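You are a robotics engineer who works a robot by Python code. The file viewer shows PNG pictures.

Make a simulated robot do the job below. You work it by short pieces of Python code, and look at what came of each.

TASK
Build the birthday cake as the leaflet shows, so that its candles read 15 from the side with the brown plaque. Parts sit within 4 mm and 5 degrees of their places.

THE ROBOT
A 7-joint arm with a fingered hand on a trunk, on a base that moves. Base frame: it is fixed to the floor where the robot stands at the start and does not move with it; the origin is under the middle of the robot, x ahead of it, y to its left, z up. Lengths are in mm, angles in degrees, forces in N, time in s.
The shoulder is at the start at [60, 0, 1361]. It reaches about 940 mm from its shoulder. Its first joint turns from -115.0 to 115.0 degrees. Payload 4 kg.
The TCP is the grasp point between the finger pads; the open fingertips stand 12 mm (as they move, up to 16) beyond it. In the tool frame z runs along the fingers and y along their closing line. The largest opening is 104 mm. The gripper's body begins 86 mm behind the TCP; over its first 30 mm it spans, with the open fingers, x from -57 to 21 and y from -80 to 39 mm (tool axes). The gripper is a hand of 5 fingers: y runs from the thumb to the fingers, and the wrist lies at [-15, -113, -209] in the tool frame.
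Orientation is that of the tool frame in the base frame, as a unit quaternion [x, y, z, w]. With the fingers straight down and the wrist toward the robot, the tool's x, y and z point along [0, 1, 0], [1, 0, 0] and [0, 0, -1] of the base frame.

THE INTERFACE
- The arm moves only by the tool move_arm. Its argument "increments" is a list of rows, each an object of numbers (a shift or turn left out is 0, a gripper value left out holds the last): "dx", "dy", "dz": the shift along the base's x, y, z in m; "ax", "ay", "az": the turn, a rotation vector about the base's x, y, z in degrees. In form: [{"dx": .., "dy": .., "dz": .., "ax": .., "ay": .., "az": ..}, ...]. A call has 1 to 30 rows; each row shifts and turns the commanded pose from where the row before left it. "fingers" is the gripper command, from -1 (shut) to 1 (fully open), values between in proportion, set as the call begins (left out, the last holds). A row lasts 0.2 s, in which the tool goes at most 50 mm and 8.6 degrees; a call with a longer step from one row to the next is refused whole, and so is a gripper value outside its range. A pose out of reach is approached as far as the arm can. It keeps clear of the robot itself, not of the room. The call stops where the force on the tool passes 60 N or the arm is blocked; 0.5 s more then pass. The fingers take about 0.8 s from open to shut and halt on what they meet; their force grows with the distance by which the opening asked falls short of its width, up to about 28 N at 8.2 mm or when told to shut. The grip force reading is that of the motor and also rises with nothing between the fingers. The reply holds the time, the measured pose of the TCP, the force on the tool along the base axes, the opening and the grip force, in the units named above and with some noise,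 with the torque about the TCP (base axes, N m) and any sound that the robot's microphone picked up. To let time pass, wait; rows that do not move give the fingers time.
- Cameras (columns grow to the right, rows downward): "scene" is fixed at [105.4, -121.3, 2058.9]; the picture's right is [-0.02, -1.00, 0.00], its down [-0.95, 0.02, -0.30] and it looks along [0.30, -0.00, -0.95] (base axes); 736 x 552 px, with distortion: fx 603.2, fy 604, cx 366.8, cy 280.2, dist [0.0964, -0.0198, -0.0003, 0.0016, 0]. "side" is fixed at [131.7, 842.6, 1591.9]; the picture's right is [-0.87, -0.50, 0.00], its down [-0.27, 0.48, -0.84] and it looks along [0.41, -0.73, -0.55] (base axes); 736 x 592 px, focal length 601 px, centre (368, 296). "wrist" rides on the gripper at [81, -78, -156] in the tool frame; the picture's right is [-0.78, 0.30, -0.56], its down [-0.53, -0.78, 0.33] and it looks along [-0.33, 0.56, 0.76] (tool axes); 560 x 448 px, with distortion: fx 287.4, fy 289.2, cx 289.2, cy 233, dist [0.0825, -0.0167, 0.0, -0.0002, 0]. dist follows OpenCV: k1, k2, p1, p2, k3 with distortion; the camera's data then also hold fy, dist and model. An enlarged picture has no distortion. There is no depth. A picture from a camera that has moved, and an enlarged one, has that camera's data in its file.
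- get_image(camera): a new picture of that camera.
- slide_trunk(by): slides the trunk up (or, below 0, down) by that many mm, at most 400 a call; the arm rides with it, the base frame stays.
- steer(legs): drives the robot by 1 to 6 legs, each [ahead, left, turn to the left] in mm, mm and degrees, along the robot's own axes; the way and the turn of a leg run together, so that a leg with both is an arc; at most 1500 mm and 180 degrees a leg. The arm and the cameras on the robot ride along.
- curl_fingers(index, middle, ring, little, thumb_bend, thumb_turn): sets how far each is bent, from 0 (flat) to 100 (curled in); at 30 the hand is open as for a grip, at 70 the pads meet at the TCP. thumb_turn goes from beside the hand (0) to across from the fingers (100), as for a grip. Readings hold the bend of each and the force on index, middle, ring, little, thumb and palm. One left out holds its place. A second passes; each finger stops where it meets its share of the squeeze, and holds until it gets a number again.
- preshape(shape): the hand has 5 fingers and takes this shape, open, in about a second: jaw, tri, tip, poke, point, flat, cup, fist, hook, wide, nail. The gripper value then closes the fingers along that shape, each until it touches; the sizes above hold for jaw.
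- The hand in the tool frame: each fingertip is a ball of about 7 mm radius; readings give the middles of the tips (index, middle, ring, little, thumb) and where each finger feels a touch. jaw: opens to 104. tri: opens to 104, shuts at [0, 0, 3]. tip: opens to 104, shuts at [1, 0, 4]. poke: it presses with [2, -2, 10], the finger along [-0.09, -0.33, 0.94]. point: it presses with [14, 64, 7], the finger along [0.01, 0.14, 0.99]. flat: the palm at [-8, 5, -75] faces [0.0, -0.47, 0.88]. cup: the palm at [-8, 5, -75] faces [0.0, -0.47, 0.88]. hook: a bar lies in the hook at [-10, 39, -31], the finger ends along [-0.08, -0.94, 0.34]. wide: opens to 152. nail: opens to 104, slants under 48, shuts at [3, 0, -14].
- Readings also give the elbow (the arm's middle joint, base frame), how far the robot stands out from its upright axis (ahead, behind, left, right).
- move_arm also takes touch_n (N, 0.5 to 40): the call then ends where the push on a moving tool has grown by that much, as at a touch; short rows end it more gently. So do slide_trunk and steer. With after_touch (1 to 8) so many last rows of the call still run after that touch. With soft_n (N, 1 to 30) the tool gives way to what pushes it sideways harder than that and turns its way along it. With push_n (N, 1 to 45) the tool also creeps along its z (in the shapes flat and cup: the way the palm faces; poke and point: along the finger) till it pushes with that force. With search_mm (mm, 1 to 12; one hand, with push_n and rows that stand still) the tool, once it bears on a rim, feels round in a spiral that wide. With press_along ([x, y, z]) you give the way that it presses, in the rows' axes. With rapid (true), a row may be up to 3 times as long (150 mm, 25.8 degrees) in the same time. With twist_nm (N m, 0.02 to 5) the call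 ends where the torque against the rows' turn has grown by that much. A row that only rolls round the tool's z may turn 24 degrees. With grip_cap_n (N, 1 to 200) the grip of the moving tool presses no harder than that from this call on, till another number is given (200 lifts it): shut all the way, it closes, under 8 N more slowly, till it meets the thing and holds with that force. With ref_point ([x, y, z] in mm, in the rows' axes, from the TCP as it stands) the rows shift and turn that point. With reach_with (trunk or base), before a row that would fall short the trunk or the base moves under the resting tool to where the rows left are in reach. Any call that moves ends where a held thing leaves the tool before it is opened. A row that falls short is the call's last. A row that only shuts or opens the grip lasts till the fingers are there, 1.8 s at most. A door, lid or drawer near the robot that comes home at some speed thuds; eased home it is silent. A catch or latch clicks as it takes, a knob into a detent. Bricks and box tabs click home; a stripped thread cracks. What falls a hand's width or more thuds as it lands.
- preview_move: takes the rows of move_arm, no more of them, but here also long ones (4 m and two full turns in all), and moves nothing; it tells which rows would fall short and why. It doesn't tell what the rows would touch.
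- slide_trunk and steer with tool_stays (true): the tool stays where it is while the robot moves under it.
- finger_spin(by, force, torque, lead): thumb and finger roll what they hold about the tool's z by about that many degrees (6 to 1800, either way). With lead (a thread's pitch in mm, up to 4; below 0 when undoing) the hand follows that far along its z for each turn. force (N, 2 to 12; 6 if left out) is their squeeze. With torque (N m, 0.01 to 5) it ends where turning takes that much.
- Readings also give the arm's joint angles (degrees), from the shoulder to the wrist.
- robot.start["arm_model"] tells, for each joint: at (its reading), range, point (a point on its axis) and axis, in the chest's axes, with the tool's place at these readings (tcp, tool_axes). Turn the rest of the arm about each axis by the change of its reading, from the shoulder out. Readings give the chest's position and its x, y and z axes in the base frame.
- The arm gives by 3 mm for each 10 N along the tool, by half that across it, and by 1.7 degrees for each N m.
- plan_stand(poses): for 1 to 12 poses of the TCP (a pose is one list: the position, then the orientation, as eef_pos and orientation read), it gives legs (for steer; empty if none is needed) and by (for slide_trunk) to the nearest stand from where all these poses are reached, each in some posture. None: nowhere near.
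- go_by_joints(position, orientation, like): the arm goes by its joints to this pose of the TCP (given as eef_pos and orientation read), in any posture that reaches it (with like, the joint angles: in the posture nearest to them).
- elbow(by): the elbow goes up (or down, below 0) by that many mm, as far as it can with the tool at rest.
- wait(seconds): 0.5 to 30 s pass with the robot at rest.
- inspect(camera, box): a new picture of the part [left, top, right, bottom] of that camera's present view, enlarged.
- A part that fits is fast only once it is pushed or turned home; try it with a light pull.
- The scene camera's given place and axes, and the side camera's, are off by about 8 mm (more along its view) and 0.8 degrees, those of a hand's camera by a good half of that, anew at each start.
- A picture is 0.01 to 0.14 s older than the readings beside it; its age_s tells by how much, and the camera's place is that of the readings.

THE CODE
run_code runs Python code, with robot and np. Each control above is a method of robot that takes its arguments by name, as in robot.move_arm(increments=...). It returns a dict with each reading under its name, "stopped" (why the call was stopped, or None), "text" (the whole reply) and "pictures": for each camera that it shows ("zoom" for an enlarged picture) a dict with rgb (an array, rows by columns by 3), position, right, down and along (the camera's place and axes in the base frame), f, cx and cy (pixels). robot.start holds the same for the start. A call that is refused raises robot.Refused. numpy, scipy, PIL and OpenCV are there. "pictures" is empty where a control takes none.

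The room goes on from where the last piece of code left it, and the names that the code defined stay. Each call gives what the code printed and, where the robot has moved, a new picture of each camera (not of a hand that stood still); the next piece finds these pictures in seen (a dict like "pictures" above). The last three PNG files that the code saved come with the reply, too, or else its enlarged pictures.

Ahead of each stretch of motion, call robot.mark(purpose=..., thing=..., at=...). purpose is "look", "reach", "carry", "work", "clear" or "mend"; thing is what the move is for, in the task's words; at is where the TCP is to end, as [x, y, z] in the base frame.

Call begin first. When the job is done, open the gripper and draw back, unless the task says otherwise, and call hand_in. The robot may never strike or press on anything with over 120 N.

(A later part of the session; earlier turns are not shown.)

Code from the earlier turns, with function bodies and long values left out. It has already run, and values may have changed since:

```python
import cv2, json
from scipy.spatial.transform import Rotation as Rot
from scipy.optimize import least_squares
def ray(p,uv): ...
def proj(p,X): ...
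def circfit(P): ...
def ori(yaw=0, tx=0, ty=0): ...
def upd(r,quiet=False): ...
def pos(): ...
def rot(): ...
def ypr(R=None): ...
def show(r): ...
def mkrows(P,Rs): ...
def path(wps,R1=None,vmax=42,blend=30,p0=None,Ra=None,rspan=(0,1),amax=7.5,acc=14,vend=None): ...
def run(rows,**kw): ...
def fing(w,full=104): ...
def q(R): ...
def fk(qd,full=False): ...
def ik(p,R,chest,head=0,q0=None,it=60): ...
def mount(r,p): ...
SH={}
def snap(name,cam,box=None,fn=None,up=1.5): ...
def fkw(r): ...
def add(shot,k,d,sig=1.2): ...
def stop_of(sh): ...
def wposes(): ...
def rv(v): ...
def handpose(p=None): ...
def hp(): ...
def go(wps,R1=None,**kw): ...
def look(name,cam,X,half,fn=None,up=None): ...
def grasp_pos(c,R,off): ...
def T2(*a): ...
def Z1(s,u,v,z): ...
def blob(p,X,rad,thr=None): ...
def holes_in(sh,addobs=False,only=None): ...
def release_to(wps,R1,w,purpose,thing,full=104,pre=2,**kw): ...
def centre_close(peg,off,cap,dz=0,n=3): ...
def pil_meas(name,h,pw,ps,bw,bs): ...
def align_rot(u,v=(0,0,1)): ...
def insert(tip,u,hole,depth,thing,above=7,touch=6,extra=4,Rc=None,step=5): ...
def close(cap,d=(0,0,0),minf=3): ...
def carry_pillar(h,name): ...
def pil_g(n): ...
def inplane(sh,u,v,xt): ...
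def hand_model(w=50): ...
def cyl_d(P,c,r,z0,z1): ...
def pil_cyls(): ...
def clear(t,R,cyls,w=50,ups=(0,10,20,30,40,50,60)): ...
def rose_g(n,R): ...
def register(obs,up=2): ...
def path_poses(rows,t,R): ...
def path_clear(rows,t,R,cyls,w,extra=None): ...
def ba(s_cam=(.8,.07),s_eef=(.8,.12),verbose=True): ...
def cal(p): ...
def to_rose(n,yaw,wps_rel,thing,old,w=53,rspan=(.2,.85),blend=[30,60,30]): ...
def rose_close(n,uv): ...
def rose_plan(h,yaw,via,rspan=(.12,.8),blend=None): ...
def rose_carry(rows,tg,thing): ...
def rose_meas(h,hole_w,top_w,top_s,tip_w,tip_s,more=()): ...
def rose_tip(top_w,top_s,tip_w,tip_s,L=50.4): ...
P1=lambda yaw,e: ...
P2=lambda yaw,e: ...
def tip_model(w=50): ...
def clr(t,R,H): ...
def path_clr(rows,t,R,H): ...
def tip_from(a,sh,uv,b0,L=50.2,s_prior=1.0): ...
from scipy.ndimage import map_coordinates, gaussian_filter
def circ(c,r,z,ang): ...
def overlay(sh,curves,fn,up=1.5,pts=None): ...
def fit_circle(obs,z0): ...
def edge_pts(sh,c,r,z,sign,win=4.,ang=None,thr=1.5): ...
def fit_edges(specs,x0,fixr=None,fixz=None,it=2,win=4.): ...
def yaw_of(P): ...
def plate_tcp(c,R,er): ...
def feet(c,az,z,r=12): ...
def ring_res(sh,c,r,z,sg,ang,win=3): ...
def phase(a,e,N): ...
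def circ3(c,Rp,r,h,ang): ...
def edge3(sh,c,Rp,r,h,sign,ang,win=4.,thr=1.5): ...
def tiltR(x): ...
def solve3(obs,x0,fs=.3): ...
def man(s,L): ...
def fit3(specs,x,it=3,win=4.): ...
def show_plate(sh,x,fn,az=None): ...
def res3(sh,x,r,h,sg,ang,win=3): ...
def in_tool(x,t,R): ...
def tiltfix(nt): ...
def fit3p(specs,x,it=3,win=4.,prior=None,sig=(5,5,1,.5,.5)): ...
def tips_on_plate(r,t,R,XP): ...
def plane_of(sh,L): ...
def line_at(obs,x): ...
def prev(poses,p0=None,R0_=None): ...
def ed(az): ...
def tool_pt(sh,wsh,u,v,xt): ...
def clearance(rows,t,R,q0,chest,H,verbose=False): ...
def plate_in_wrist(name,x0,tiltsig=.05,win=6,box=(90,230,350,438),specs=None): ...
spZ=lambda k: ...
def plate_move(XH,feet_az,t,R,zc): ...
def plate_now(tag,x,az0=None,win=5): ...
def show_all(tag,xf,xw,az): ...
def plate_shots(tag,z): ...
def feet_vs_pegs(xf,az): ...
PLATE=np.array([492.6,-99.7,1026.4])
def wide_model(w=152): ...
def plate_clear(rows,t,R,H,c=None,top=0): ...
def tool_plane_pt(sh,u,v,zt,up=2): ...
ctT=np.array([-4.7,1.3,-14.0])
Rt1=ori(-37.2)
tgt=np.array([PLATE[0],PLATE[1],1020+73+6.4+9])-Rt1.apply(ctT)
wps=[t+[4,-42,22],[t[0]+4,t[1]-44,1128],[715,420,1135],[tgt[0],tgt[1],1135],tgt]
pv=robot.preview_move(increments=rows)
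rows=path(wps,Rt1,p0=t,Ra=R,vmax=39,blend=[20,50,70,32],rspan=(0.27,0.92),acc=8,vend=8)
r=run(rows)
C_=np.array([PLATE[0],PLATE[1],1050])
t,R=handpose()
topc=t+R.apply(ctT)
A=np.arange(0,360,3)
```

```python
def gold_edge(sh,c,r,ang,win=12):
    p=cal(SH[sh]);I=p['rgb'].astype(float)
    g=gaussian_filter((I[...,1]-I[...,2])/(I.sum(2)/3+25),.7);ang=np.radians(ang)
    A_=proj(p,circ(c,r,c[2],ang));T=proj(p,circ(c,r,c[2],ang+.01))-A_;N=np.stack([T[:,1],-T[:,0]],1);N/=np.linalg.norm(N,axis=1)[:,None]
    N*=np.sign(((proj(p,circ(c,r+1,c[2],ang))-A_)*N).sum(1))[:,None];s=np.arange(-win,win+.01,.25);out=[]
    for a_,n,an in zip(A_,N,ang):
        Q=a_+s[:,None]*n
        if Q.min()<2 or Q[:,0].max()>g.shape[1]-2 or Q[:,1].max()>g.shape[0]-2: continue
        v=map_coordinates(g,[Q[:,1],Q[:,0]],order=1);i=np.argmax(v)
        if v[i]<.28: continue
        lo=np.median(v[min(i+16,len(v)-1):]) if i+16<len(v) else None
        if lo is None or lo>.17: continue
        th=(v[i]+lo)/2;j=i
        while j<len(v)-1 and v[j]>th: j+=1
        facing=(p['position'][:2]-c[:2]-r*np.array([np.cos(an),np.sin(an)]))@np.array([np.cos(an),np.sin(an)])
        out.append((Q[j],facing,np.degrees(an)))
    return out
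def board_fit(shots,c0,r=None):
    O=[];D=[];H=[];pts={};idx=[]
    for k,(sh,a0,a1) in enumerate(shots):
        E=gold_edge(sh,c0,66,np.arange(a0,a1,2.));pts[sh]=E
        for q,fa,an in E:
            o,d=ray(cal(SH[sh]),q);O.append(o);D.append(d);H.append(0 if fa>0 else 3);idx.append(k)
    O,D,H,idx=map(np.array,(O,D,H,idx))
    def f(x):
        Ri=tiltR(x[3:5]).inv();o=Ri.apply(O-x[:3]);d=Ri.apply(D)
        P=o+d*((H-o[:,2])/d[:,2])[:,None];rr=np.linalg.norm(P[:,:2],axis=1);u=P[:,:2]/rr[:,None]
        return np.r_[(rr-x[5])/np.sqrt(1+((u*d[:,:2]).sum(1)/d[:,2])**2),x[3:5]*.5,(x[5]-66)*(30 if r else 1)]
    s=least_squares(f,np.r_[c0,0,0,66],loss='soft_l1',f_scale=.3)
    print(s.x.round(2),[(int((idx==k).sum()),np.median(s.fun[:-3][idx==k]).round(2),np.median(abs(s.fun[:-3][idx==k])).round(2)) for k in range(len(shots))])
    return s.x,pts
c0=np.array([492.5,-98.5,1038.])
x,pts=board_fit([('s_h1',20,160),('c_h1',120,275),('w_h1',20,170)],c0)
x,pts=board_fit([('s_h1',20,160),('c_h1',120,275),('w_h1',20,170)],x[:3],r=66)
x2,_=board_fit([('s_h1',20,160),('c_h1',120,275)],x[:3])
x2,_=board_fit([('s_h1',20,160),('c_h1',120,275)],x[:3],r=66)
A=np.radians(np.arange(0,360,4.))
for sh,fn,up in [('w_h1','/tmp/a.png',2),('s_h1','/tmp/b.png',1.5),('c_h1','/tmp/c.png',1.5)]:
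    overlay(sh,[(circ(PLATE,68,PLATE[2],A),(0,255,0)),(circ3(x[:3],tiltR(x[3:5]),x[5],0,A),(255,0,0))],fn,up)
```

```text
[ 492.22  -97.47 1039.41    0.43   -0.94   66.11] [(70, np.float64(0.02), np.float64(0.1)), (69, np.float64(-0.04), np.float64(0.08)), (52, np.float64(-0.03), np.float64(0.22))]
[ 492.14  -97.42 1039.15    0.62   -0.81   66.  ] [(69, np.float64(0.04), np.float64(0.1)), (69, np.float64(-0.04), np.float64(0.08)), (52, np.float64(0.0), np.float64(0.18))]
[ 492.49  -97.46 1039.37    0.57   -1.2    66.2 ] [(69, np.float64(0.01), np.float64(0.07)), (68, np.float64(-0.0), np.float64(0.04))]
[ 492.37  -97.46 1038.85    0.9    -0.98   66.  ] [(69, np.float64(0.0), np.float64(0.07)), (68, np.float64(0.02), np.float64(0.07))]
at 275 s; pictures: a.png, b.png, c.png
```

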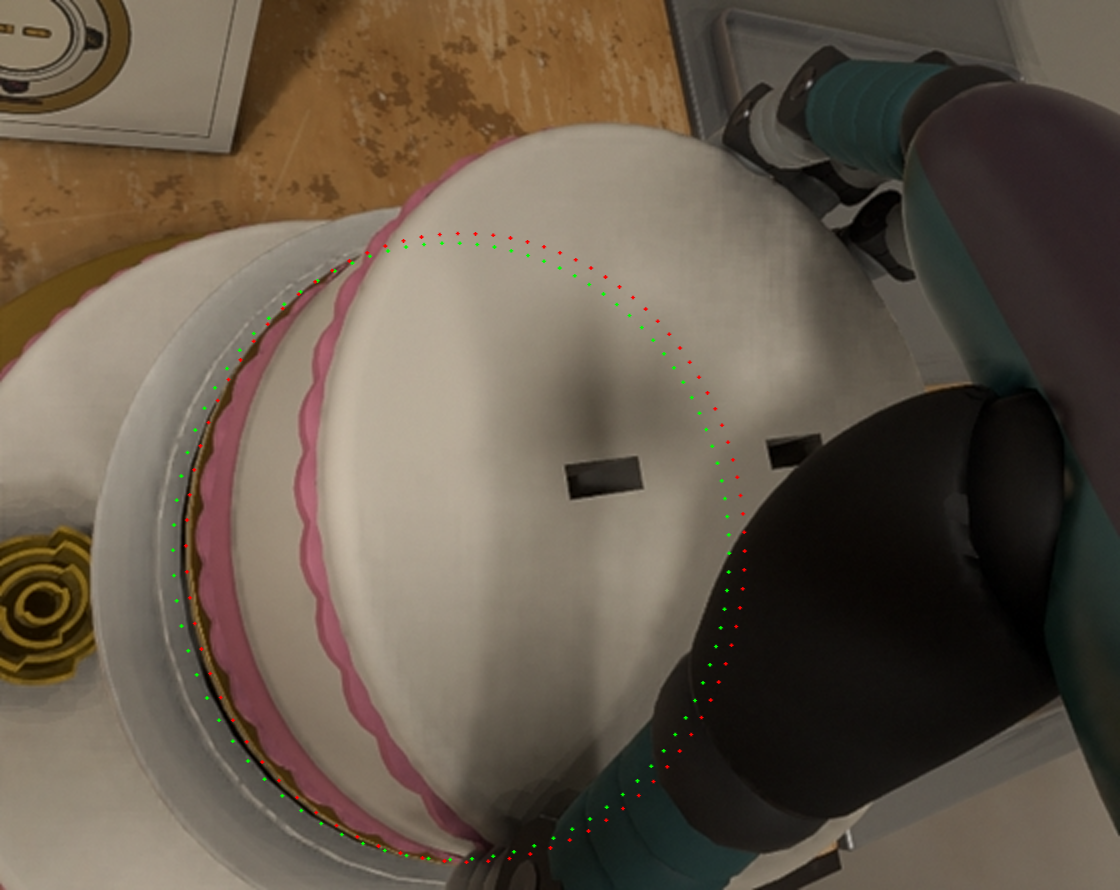

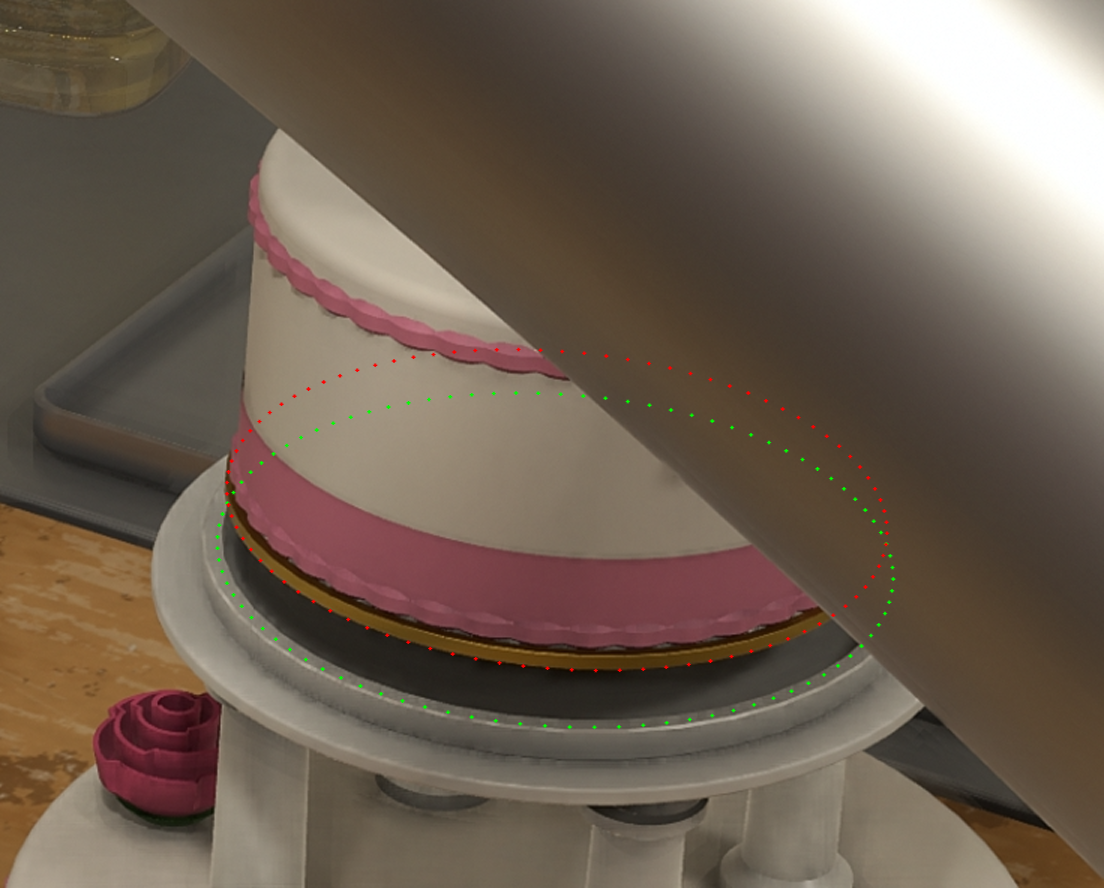

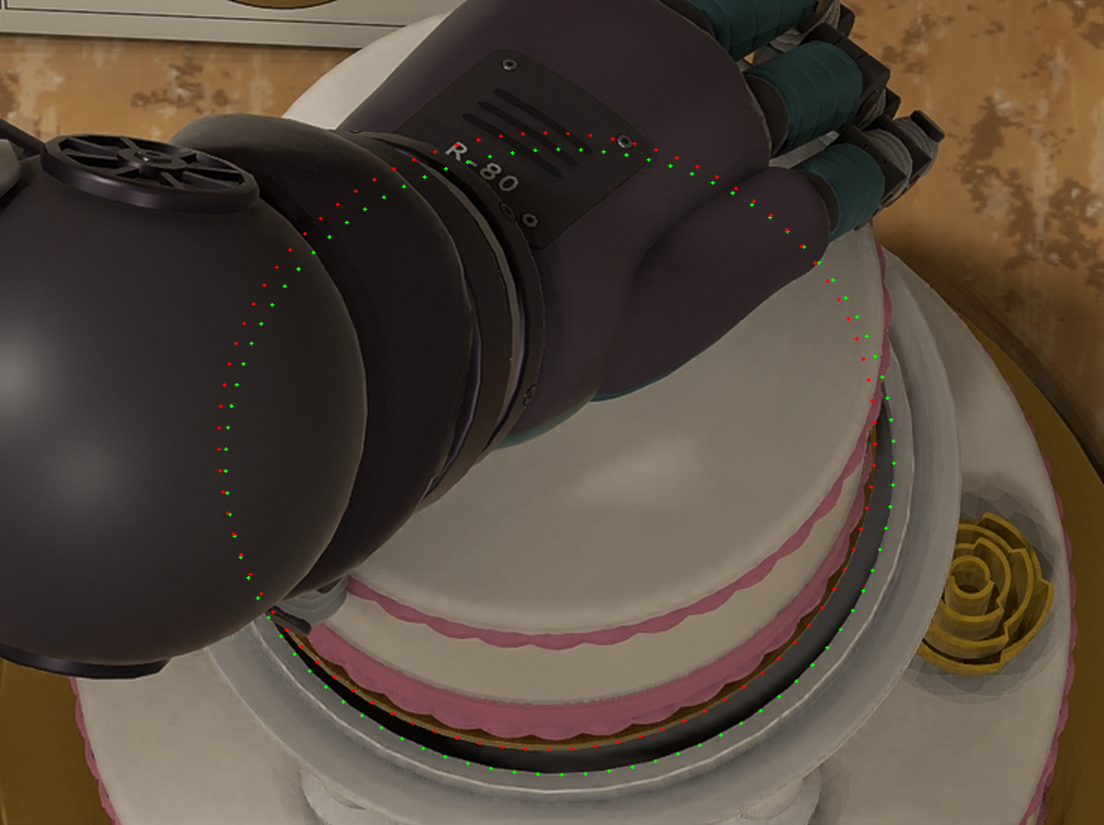

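```python
B0=np.array([492.3,-97.45,1039.2]);B1=np.array([492.5,-99.8,1020.5])
dR=Rot.from_rotvec([-.55,.8,-.45],degrees=True)
t,R=handpose()
def tcp_for(B,s=1): 
    d=Rot.from_rotvec(dR.as_rotvec()*s);return B+d.apply(t-B0),d*R
seq=[(B0+[.1,-1.2,-2],.5),(np.r_[B1[:2],1034],1),(np.r_[B1[:2],1030.5],1),(np.r_[B1[:2],1027.5],1),(np.r_[B1[:2],1024.5],1),(np.r_[B1[:2],1022],1),(np.r_[B1[:2],1020.2],1),(np.r_[B1[:2],1018.7],1),(np.r_[B1[:2],1017.2],1)]
P=[t]+[tcp_for(*s)[0] for s in seq];Rs=[R]+[tcp_for(*s)[1] for s in seq]
robot.mark(purpose='carry',thing='top tier',at=list(map(float,P[-3])))
r=run(mkrows(np.array(P),Rs),touch_n=4.5)
print(r['text'])
snap('w_h2','wrist',[100,160,420,416],'/tmp/a.png',2)
look('s_h2','side',C_,110,'/tmp/b.png')
look('c_h2','scene',C_,110,'/tmp/c.png');
print(handpose()[0]-t)
```

```text
t 276.6 pos [494.0, -96.6, 1082.4] rpy [ -0.67   0.2  -37.38] F [0.2, -1.1, -3.8] T [0.01, -0.1, -0.04] w 124.0 gf 26.0 ff [13.2, 7.9, 5.0, 0.0, 25.0, 0.0] STOP stopped in row 8: the force on the tool changed by as much as was asked; the commanded pose now lies on the row's line, as far along as the tool got
    ['touch: [[5.8, 62.2, -14.1], [-10.9, 64.0, -2.0], [-26.1, 60.5, -7.1], -, [-0.3, -63.1, -14.7]]', "joints allow a turn about the tool's z of: [40.0, -120.0]", "stopped in row 8: the force on the tool changed by as much as was asked; the commanded pose now lies on the row's line, as far along as the tool got"]
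time: 276.6
eef_pos: [494.0, -96.6, 1082.4]
orientation: [0.896, 0.443, -0.006, 0.001]
ft_force: [0.2, -1.1, -3.8]
ft_torque: [0.01, -0.1, -0.04]
gripper_width: 124.0
gripper_force: 26.0
shape: wide
bend: [25.0, 25.0, 27.0, 22.0, 0.0, 98.0]
finger forces: [13.2, 7.9, 5.0, 0.0, 25.0, 0.0]
fingertips: [[5.0, 68.2, -4.3], [-11.3, 67.7, -1.8], [-28.3, 64.7, -1.9], [-43.1, 63.4, -23.6], [-0.1, -68.6, -3.2]]
touch: [[5.8, 62.2, -14.1], [-10.9, 64.0, -2.0], [-26.1, 60.5, -7.1], -, [-0.3, -63.1, -14.7]]
joint angles: [8.2, 65.7, -74.0, 93.0, -78.2, -57.3, 107.3]
elbow: [418.7, 298.0, 1388.2]
joints allow a turn about the tool's z of: [40.0, -120.0]
trunk travel left (down, up): [-824.0, 166.0]
robot x, y, heading: [43.1, 343.7, -0.1]
stands out: [520.0, 276.0, 276.0, 523.0]
chest position: [47.7, 343.3, 1243.1]
chest axes: [[1.0, -0.0024, -0.0018], [0.0024, 1.0, 0.0007], [0.0018, -0.0007, 1.0]]
stopped in row 8: the force on the tool changed by as much as was asked; the commanded pose now lies on the row's line, as far along as the tool got
[  2.1    0.25 -12.22]
at 277 s; pictures: scene, wrist, side, a.png, b.png, c.png
```

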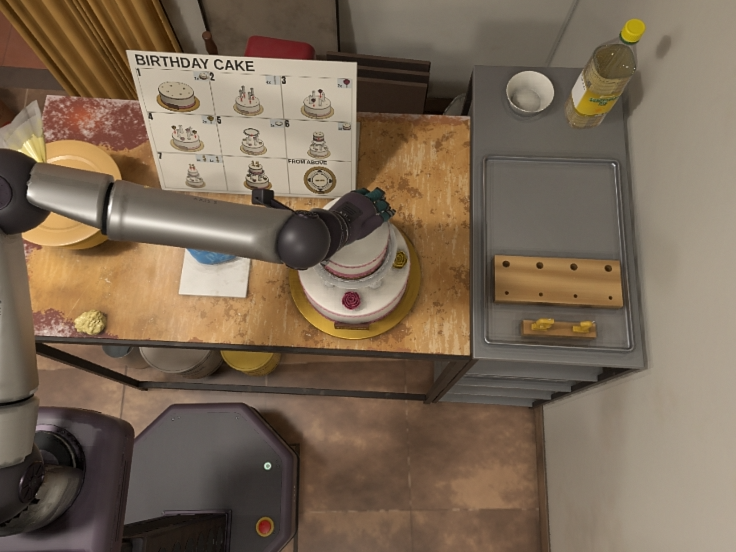

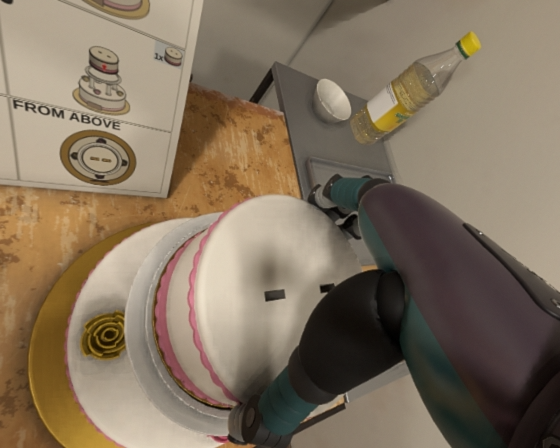

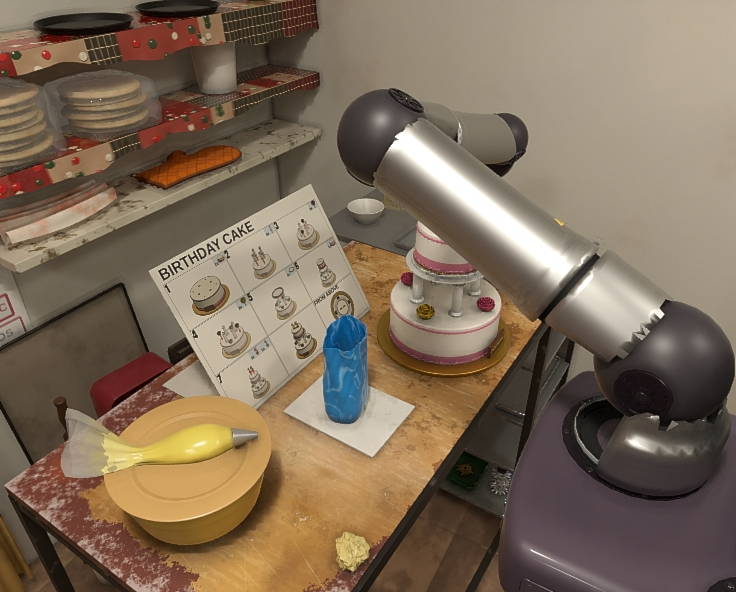

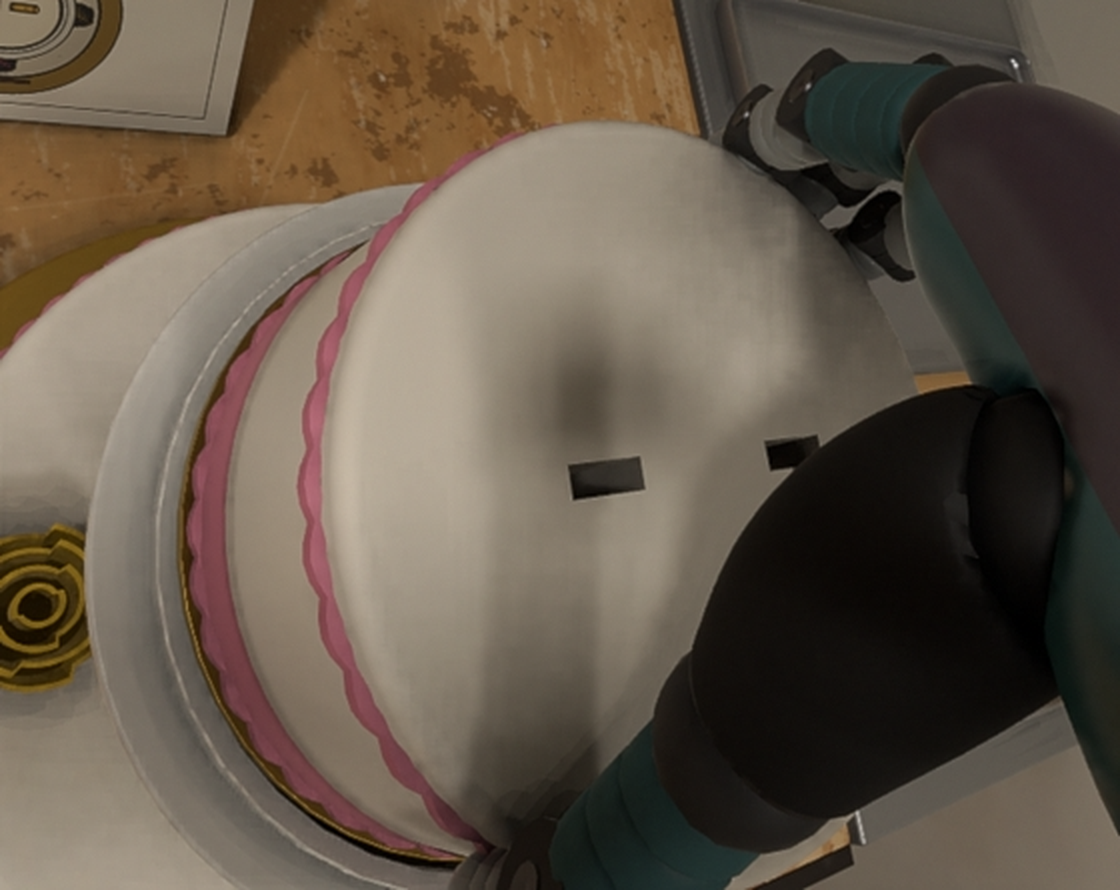

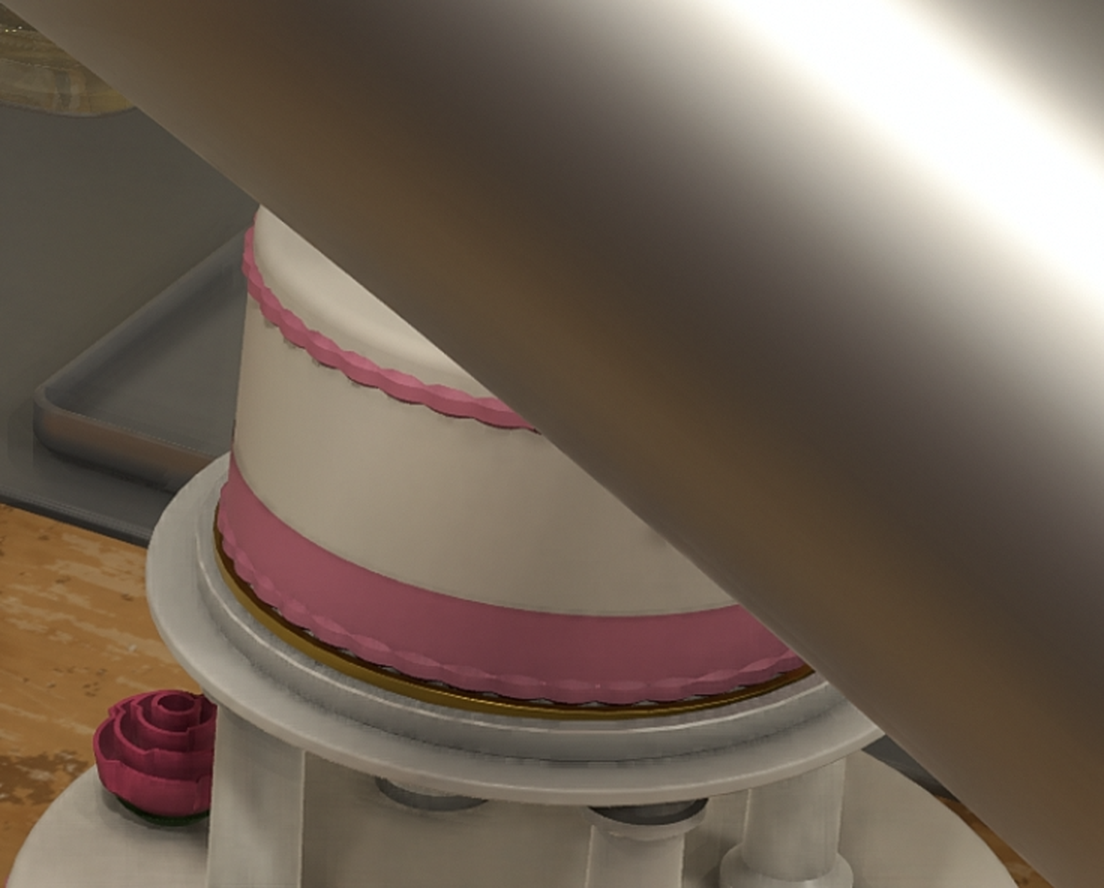

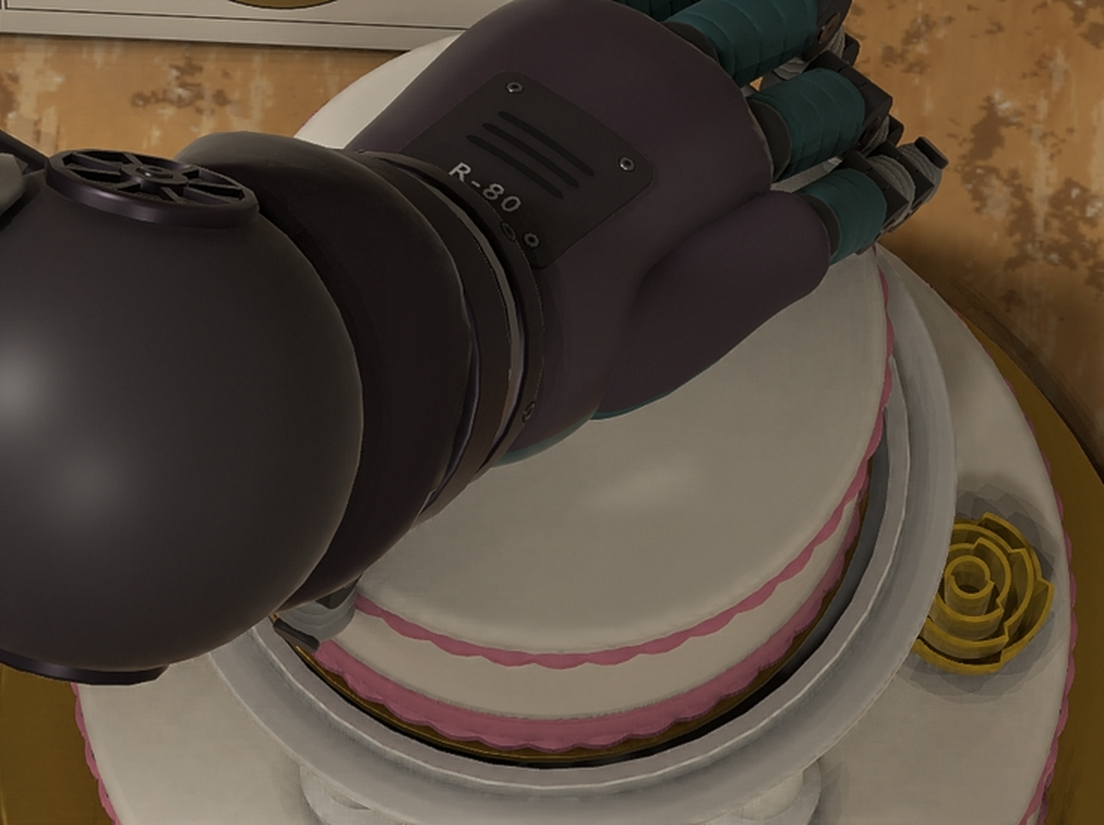

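```python
c0=np.array([493.5,-96.5,1026.])
x,pts=board_fit([('s_h2',20,100),('c_h2',120,260),('w_h2',20,170)],c0)
x,pts=board_fit([('s_h2',20,100),('c_h2',120,260),('w_h2',20,170)],x[:3],r=66)
x2,_=board_fit([('s_h2',20,100),('c_h2',120,260)],x[:3],r=66)
# shift of the plate between the two stops, from the fixed views
def shift(sa,sb,box):
    a=SH[sa]['rgb'].astype(np.float32).mean(2);b=SH[sb]['rgb'].astype(np.float32).mean(2)
    l,t_,r_,b_=[int(v/1.5) for v in box];w=np.eye(2,3,dtype=np.float32)
    w[:,2]=[l,t_]
    cc,w=cv2.findTransformECC(a[t_:b_,l:r_],b,w,cv2.MOTION_TRANSLATION)
    p=cal(SH[sa]);s=((np.array(PLATE)-p['position'])@p['along'])/p['f'];return ((w[:,2]-[l,t_])*s).round(2),round(cc,3)
print(shift('s_h1','s_h2',(140,560,330,770)),shift('s_h1','s_h2',(400,750,720,810)))
print(shift('c_h1','c_h2',(760,700,900,780)),shift('c_h1','c_h2',(895,380,965,480)),shift('c_h1','c_h2',(210,670,330,770)))
A=np.radians(np.arange(0,360,4.))
for sh,fn,up in [('w_h2','/tmp/a.png',2),('s_h2','/tmp/b.png',1.5),('c_h2','/tmp/c.png',1.5)]:
    overlay(sh,[(circ(PLATE,68,PLATE[2],A),(0,255,0)),(circ3(x[:3],tiltR(x[3:5]),x[5],0,A),(255,0,0))],fn,up)
```

```text
[ 494.75  -96.77 1027.18    1.39   -2.27   66.84] [(40, np.float64(-0.0), np.float64(0.1)), (63, np.float64(-0.03), np.float64(0.11)), (54, np.float64(0.08), np.float64(0.1))]
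[ 494.09  -96.22 1025.25    2.94   -1.21   66.02] [(40, np.float64(-0.05), np.float64(0.1)), (62, np.float64(-0.01), np.float64(0.23)), (54, np.float64(0.27), np.float64(0.27))]
[ 493.89  -96.9  1025.57    2.24   -0.74   66.  ] [(40, np.float64(-0.01), np.float64(0.04)), (63, np.float64(0.01), np.float64(0.06))]
(array([-1.15,  0.39]), 0.885) (array([-0.3 ,  0.12]), 0.986)
(array([-0.38, -1.26]), 0.985) (array([-0.81, -0.29]), 0.978) (array([-0.45, -0.43]), 0.986)
at 277 s; pictures: a.png, b.png, c.png
```

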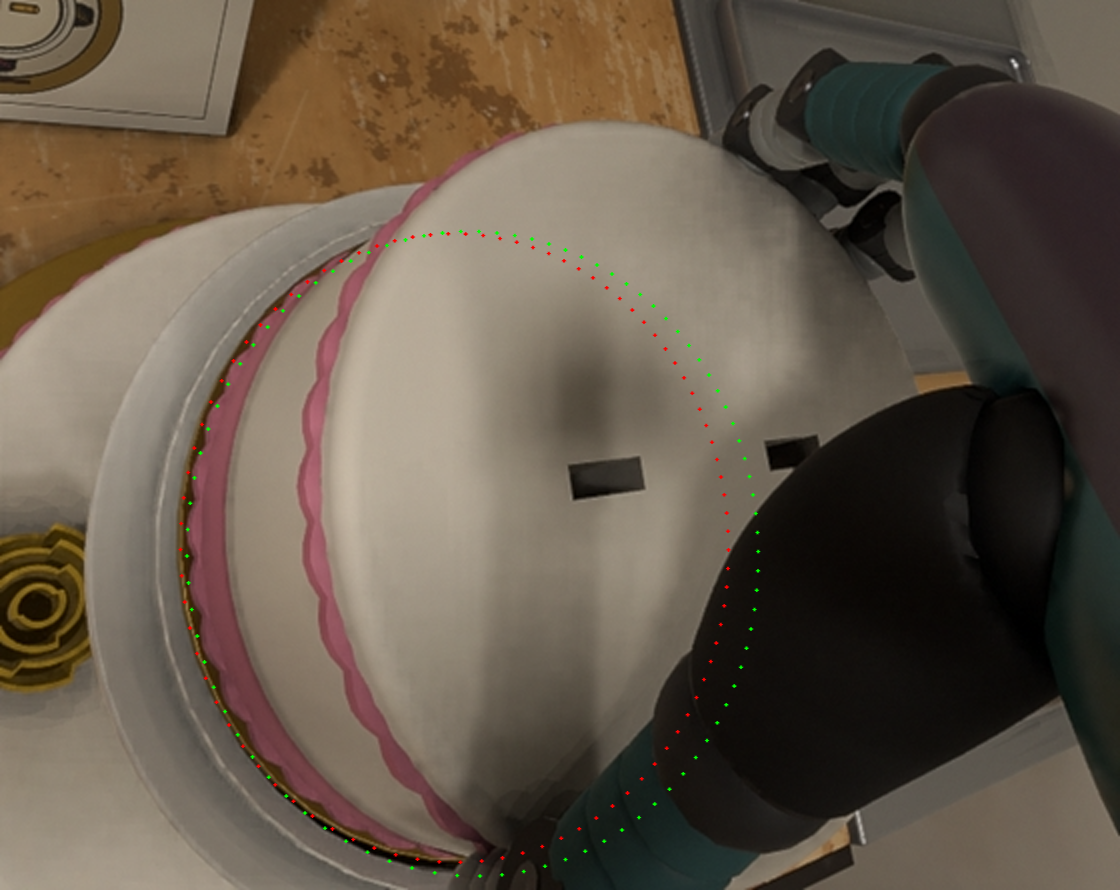

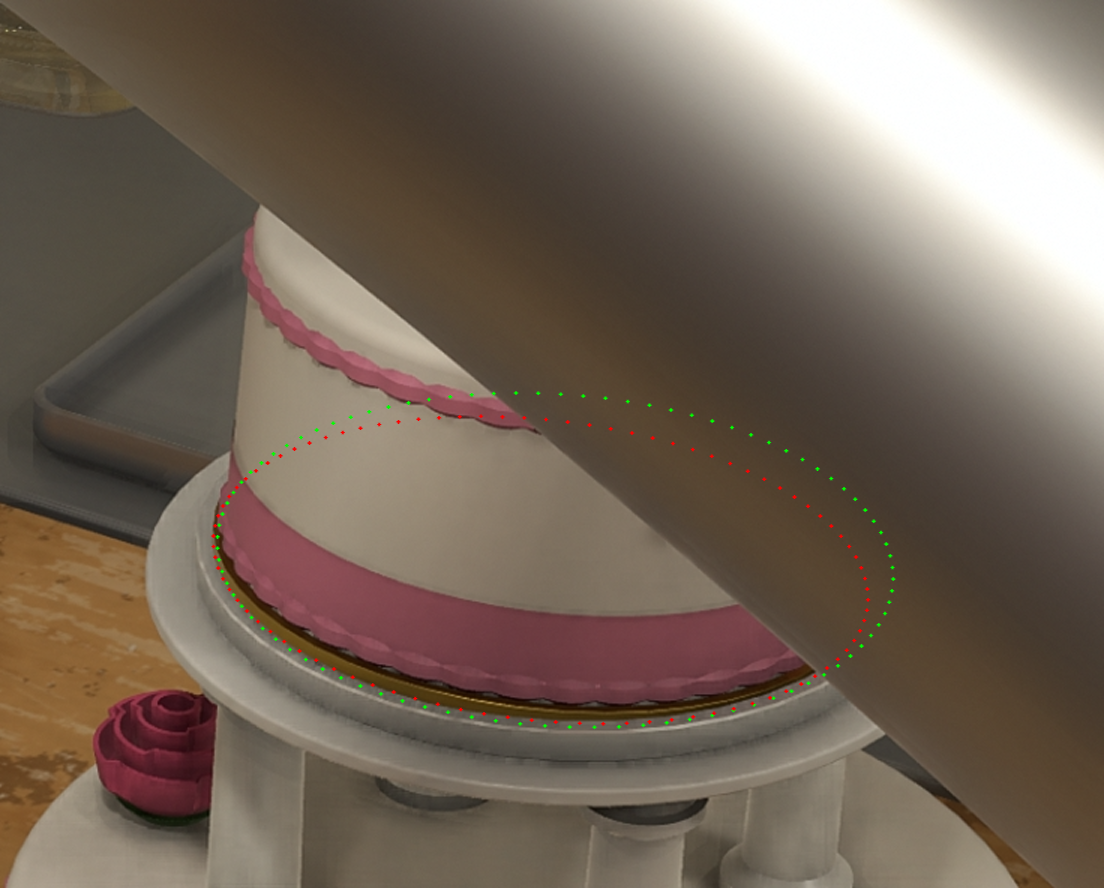

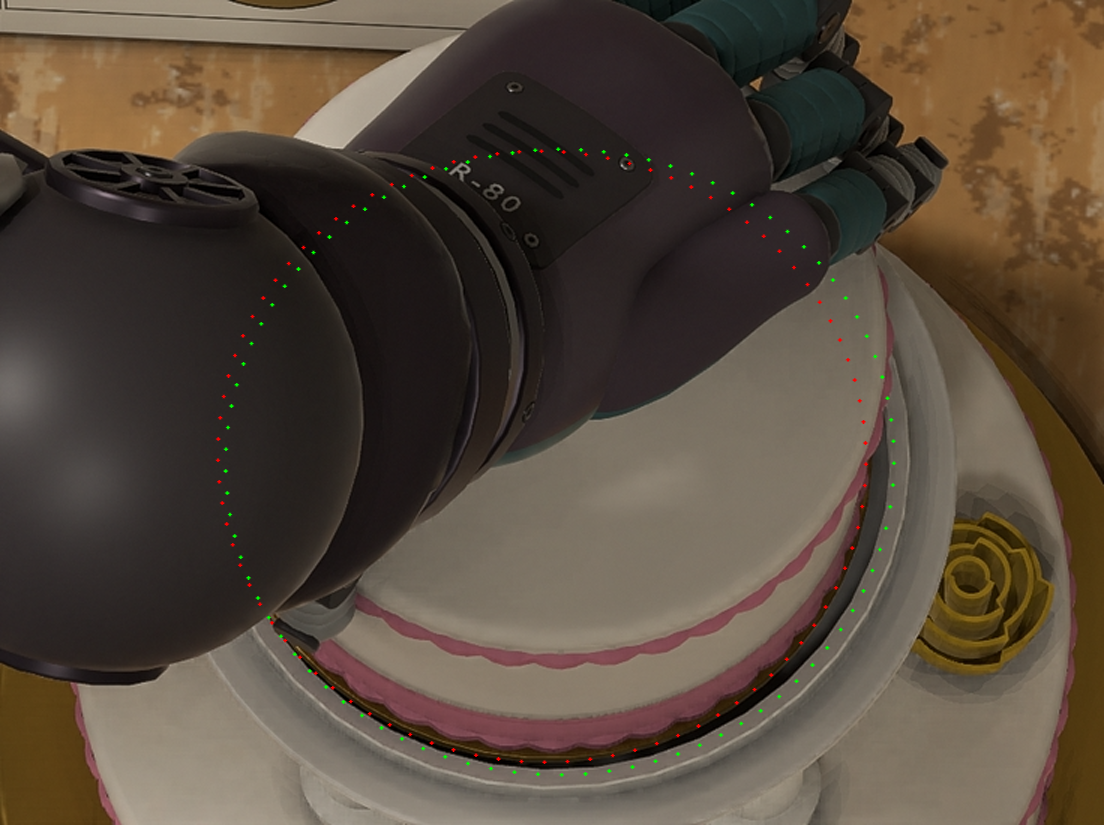

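```python
t_before=handpose()[0]
rows=[dict(dx=-.0005,dy=-.0014,dz=.0008),dict(dx=-.0005,dy=-.0014),{}]+[dict(dz=-.002)]*5
r=run(rows,touch_n=4.5)
print(r['text'])
snap('w_h3','wrist',[100,160,420,416],'/tmp/a.png',2)
look('s_h3','side',C_,110,'/tmp/b.png')
look('c_h3','scene',C_,110,'/tmp/c.png');
print(handpose()[0]-t_before)
```

```text
t 278.8 pos [494.9, -100.0, 1079.3] rpy [ -0.87   0.05 -37.43] F [0.0, 0.4, -3.9] T [-0.08, -0.07, -0.02] w 124.4 gf 25.3 ff [13.1, 7.1, 4.3, 0.0, 24.1, 0.1] STOP stopped in row 8: the force on the tool changed by as much as was asked; the commanded pose now lies on the row's line, as far along as the tool got
    ['touch: [[5.8, 63.4, -13.2], [-11.0, 64.9, -1.6], [-26.2, 61.1, -6.0], -, [-0.7, -63.4, -14.5]]', "joints allow a turn about the tool's z of: [40.0, -120.0]", "stopped in row 8: the force on the tool changed by as much as was asked; the commanded pose now lies on the row's line, as far along as the tool got"]
time: 278.8
eef_pos: [494.9, -100.0, 1079.3]
orientation: [0.897, 0.443, -0.007, 0.003]
ft_force: [0.0, 0.4, -3.9]
ft_torque: [-0.08, -0.07, -0.02]
gripper_width: 124.4
gripper_force: 25.3
shape: wide
bend: [26.0, 25.0, 27.0, 22.0, 0.0, 98.0]
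finger forces: [13.1, 7.1, 4.3, 0.0, 24.1, 0.1]
fingertips: [[6.0, 67.1, -4.0], [-11.3, 67.7, -1.8], [-27.3, 65.7, -1.3], [-43.1, 63.4, -23.6], [0.7, -69.0, -3.8]]
touch: [[5.8, 63.4, -13.2], [-11.0, 64.9, -1.6], [-26.2, 61.1, -6.0], -, [-0.7, -63.4, -14.5]]
joint angles: [8.6, 65.9, -73.5, 92.8, -77.8, -56.9, 106.8]
elbow: [420.5, 294.5, 1387.1]
joints allow a turn about the tool's z of: [40.0, -120.0]
trunk travel left (down, up): [-824.0, 166.0]
robot x, y, heading: [43.1, 343.7, -0.1]
stands out: [520.0, 276.0, 276.0, 526.0]
chest position: [47.7, 343.4, 1243.1]
chest axes: [[1.0, -0.0025, -0.0018], [0.0025, 1.0, 0.0006], [0.0018, -0.0006, 1.0]]
stopped in row 8: the force on the tool changed by as much as was asked; the commanded pose now lies on the row's line, as far along as the tool got
[ 0.22 -2.67 -5.79]
at 279 s; pictures: scene, wrist, side, a.png, b.png, c.png
```

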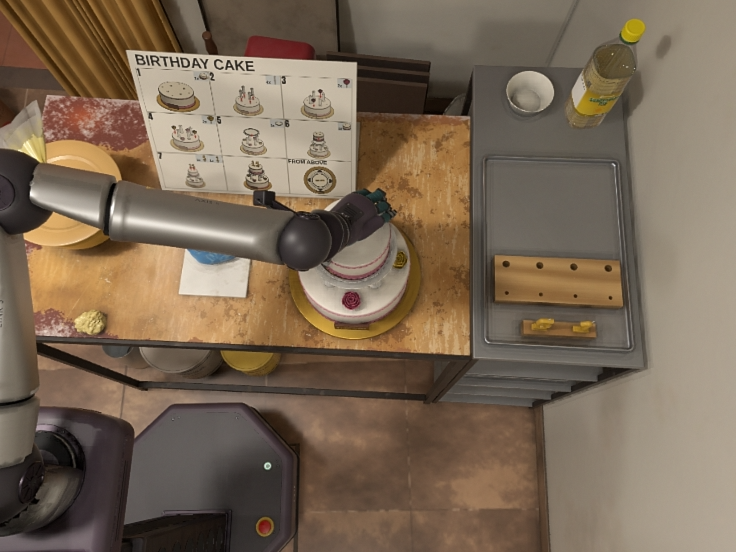

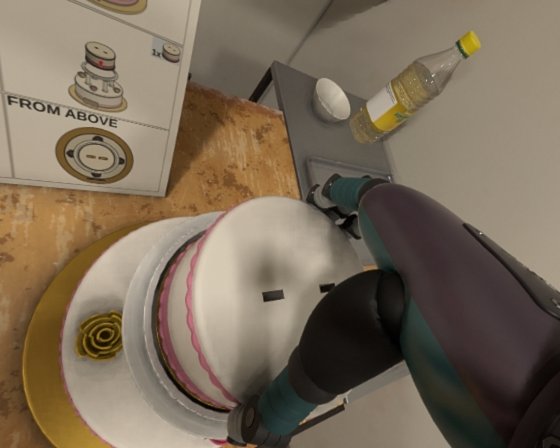

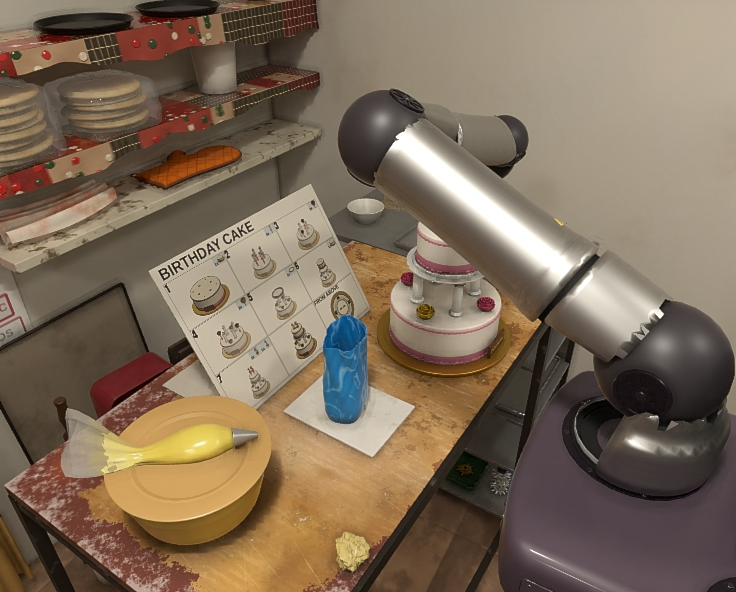

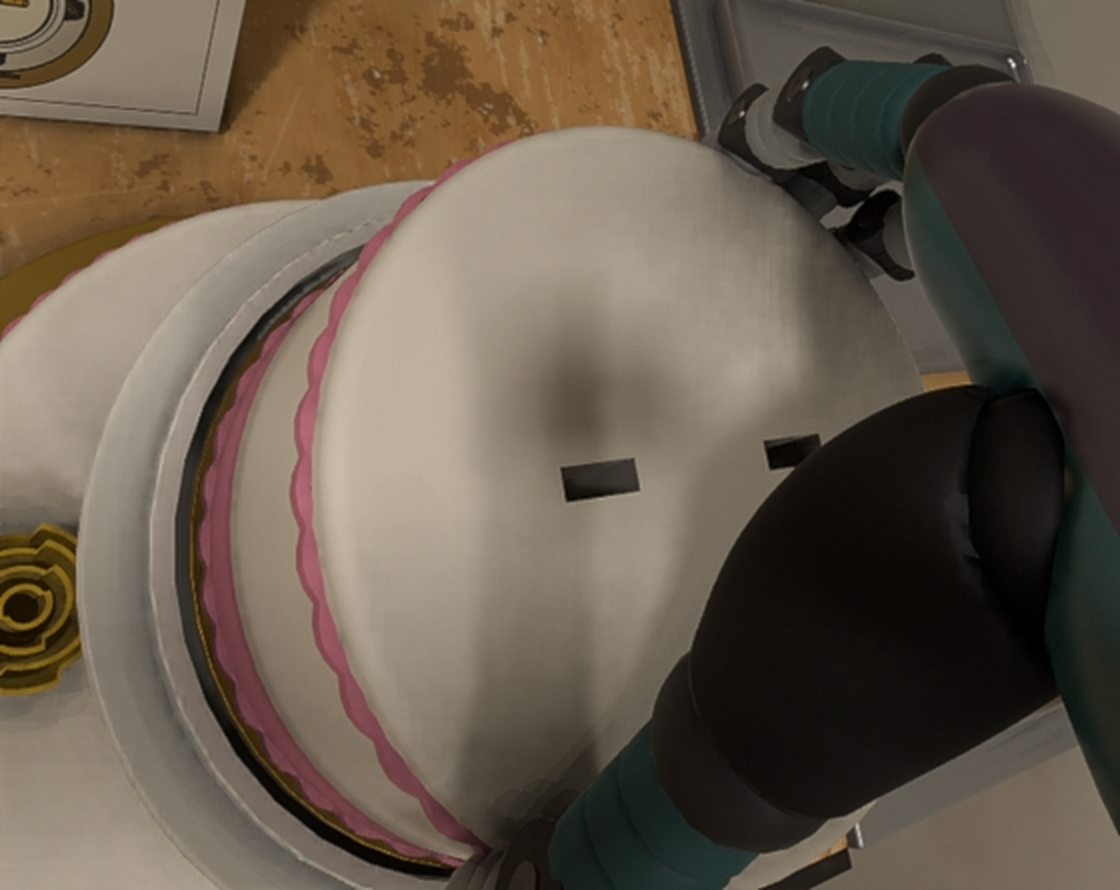

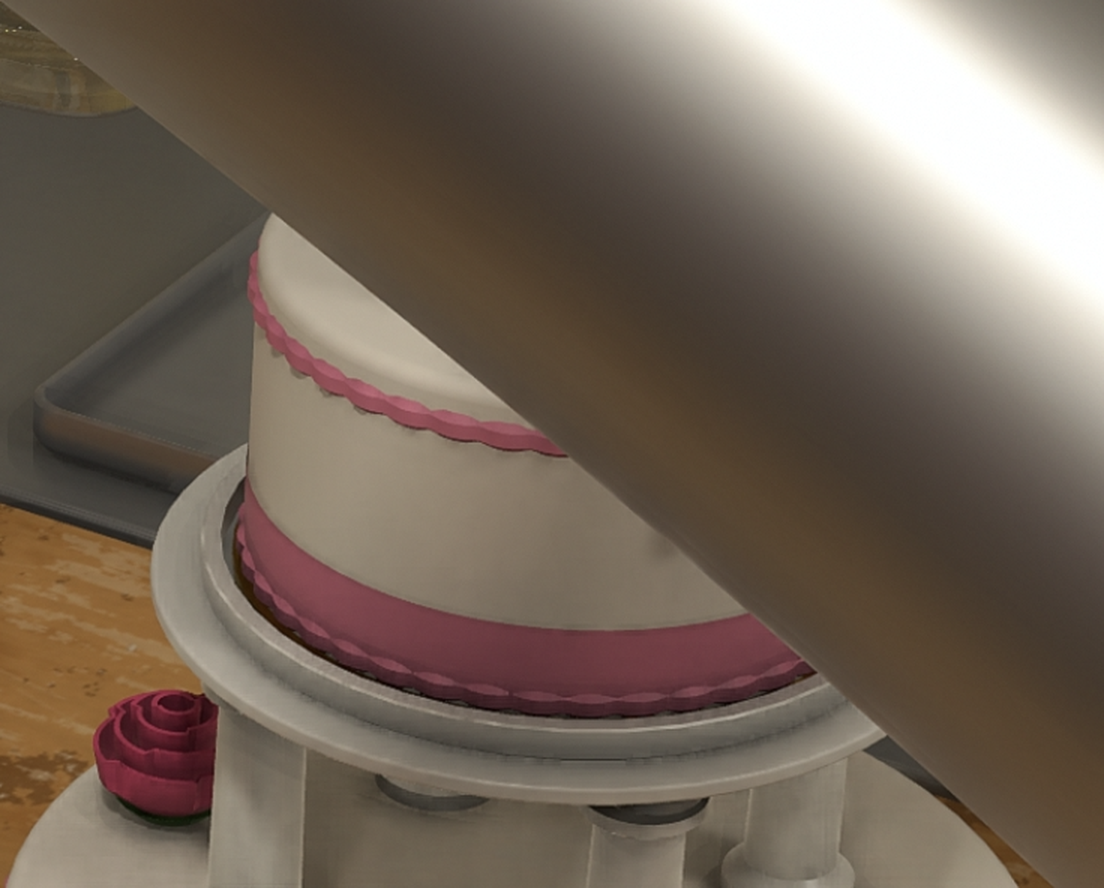

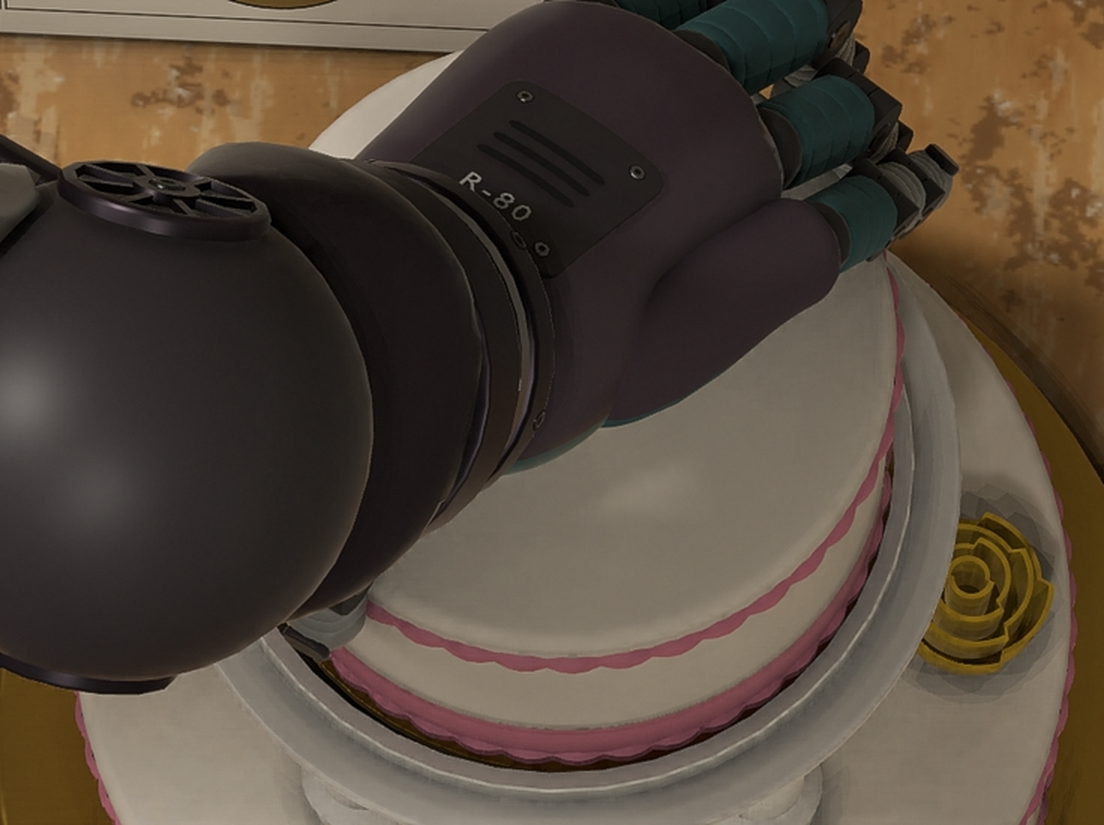

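```python
def ribbon_edge(sh,c,Rp,r,h,ang,win=8):
    p=cal(SH[sh]);I=p['rgb'].astype(float)
    g=gaussian_filter((I[...,0]-I[...,1])/(I.sum(2)/3+15),.7);ang=np.radians(ang)
    A_=proj(p,circ3(c,Rp,r,h,ang));T=proj(p,circ3(c,Rp,r,h,ang+.01))-A_;N=np.stack([T[:,1],-T[:,0]],1);N/=np.linalg.norm(N,axis=1)[:,None]
    N*=np.sign(((proj(p,circ3(c,Rp,r,h-1,ang))-A_)*N).sum(1))[:,None];s=np.arange(-win,win+.01,.25);out=[]
    for a_,n in zip(A_,N):
        Q=a_+s[:,None]*n
        if Q.min()<2 or Q[:,0].max()>g.shape[1]-2 or Q[:,1].max()>g.shape[0]-2: continue
        v=map_coordinates(g,[Q[:,1],Q[:,0]],order=1);d=np.gradient(v,s);i=np.argmax(d)
        if 2<i<len(s)-3 and d[i]>.06: out.append(Q[i])
    return out
def ribbon_fit(tag,c,tilt,h=22,r=63.5):
    x=np.r_[np.array(c)+tiltR(tilt).apply([0,0,h]),tilt]
    for it in range(3):
        obs=[(s+tag,ribbon_edge(s+tag,x[:3],tiltR(x[3:]),r,0,np.arange(a0,a1,2.),9 if it==0 else 4),r,0) for s,a0,a1 in [('s_',30,140),('c_',140,240),('w_',40,150)] if s+tag in SH]
        x,n,res=solve3(obs,x)
    print(tag,x.round(2),[len(o[1]) for o in obs],res);return x
xa=ribbon_fit('h1',[492.3,-97.45,1039.2],[.6,-.9])
xb=ribbon_fit('h2',[494,-96.8,1025.6],[2.2,-1])
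xc=ribbon_fit('h3',[492.5,-101,1021],[0,-.5])
A=np.radians(np.arange(0,360,4.))
for sh,fn,up in [('w_h3','/tmp/a.png',2),('s_h3','/tmp/b.png',1.5),('c_h3','/tmp/c.png',1.5)]:
    overlay(sh,[(circ3(xc[:3],tiltR(xc[3:5]),63.5,0,A),(0,255,0))],fn,up)
```

```text
h1 [ 491.69  -97.31 1060.06    2.81   -0.42] [55, 50, 55] 0.07
h2 [ 494.23  -96.06 1045.63    5.64   -2.19] [55, 39, 55] 0.19
h3 [ 492.85  -99.79 1041.46    3.98   -0.7 ] [54, 42, 55] 0.25
at 279 s; pictures: a.png, b.png, c.png
```

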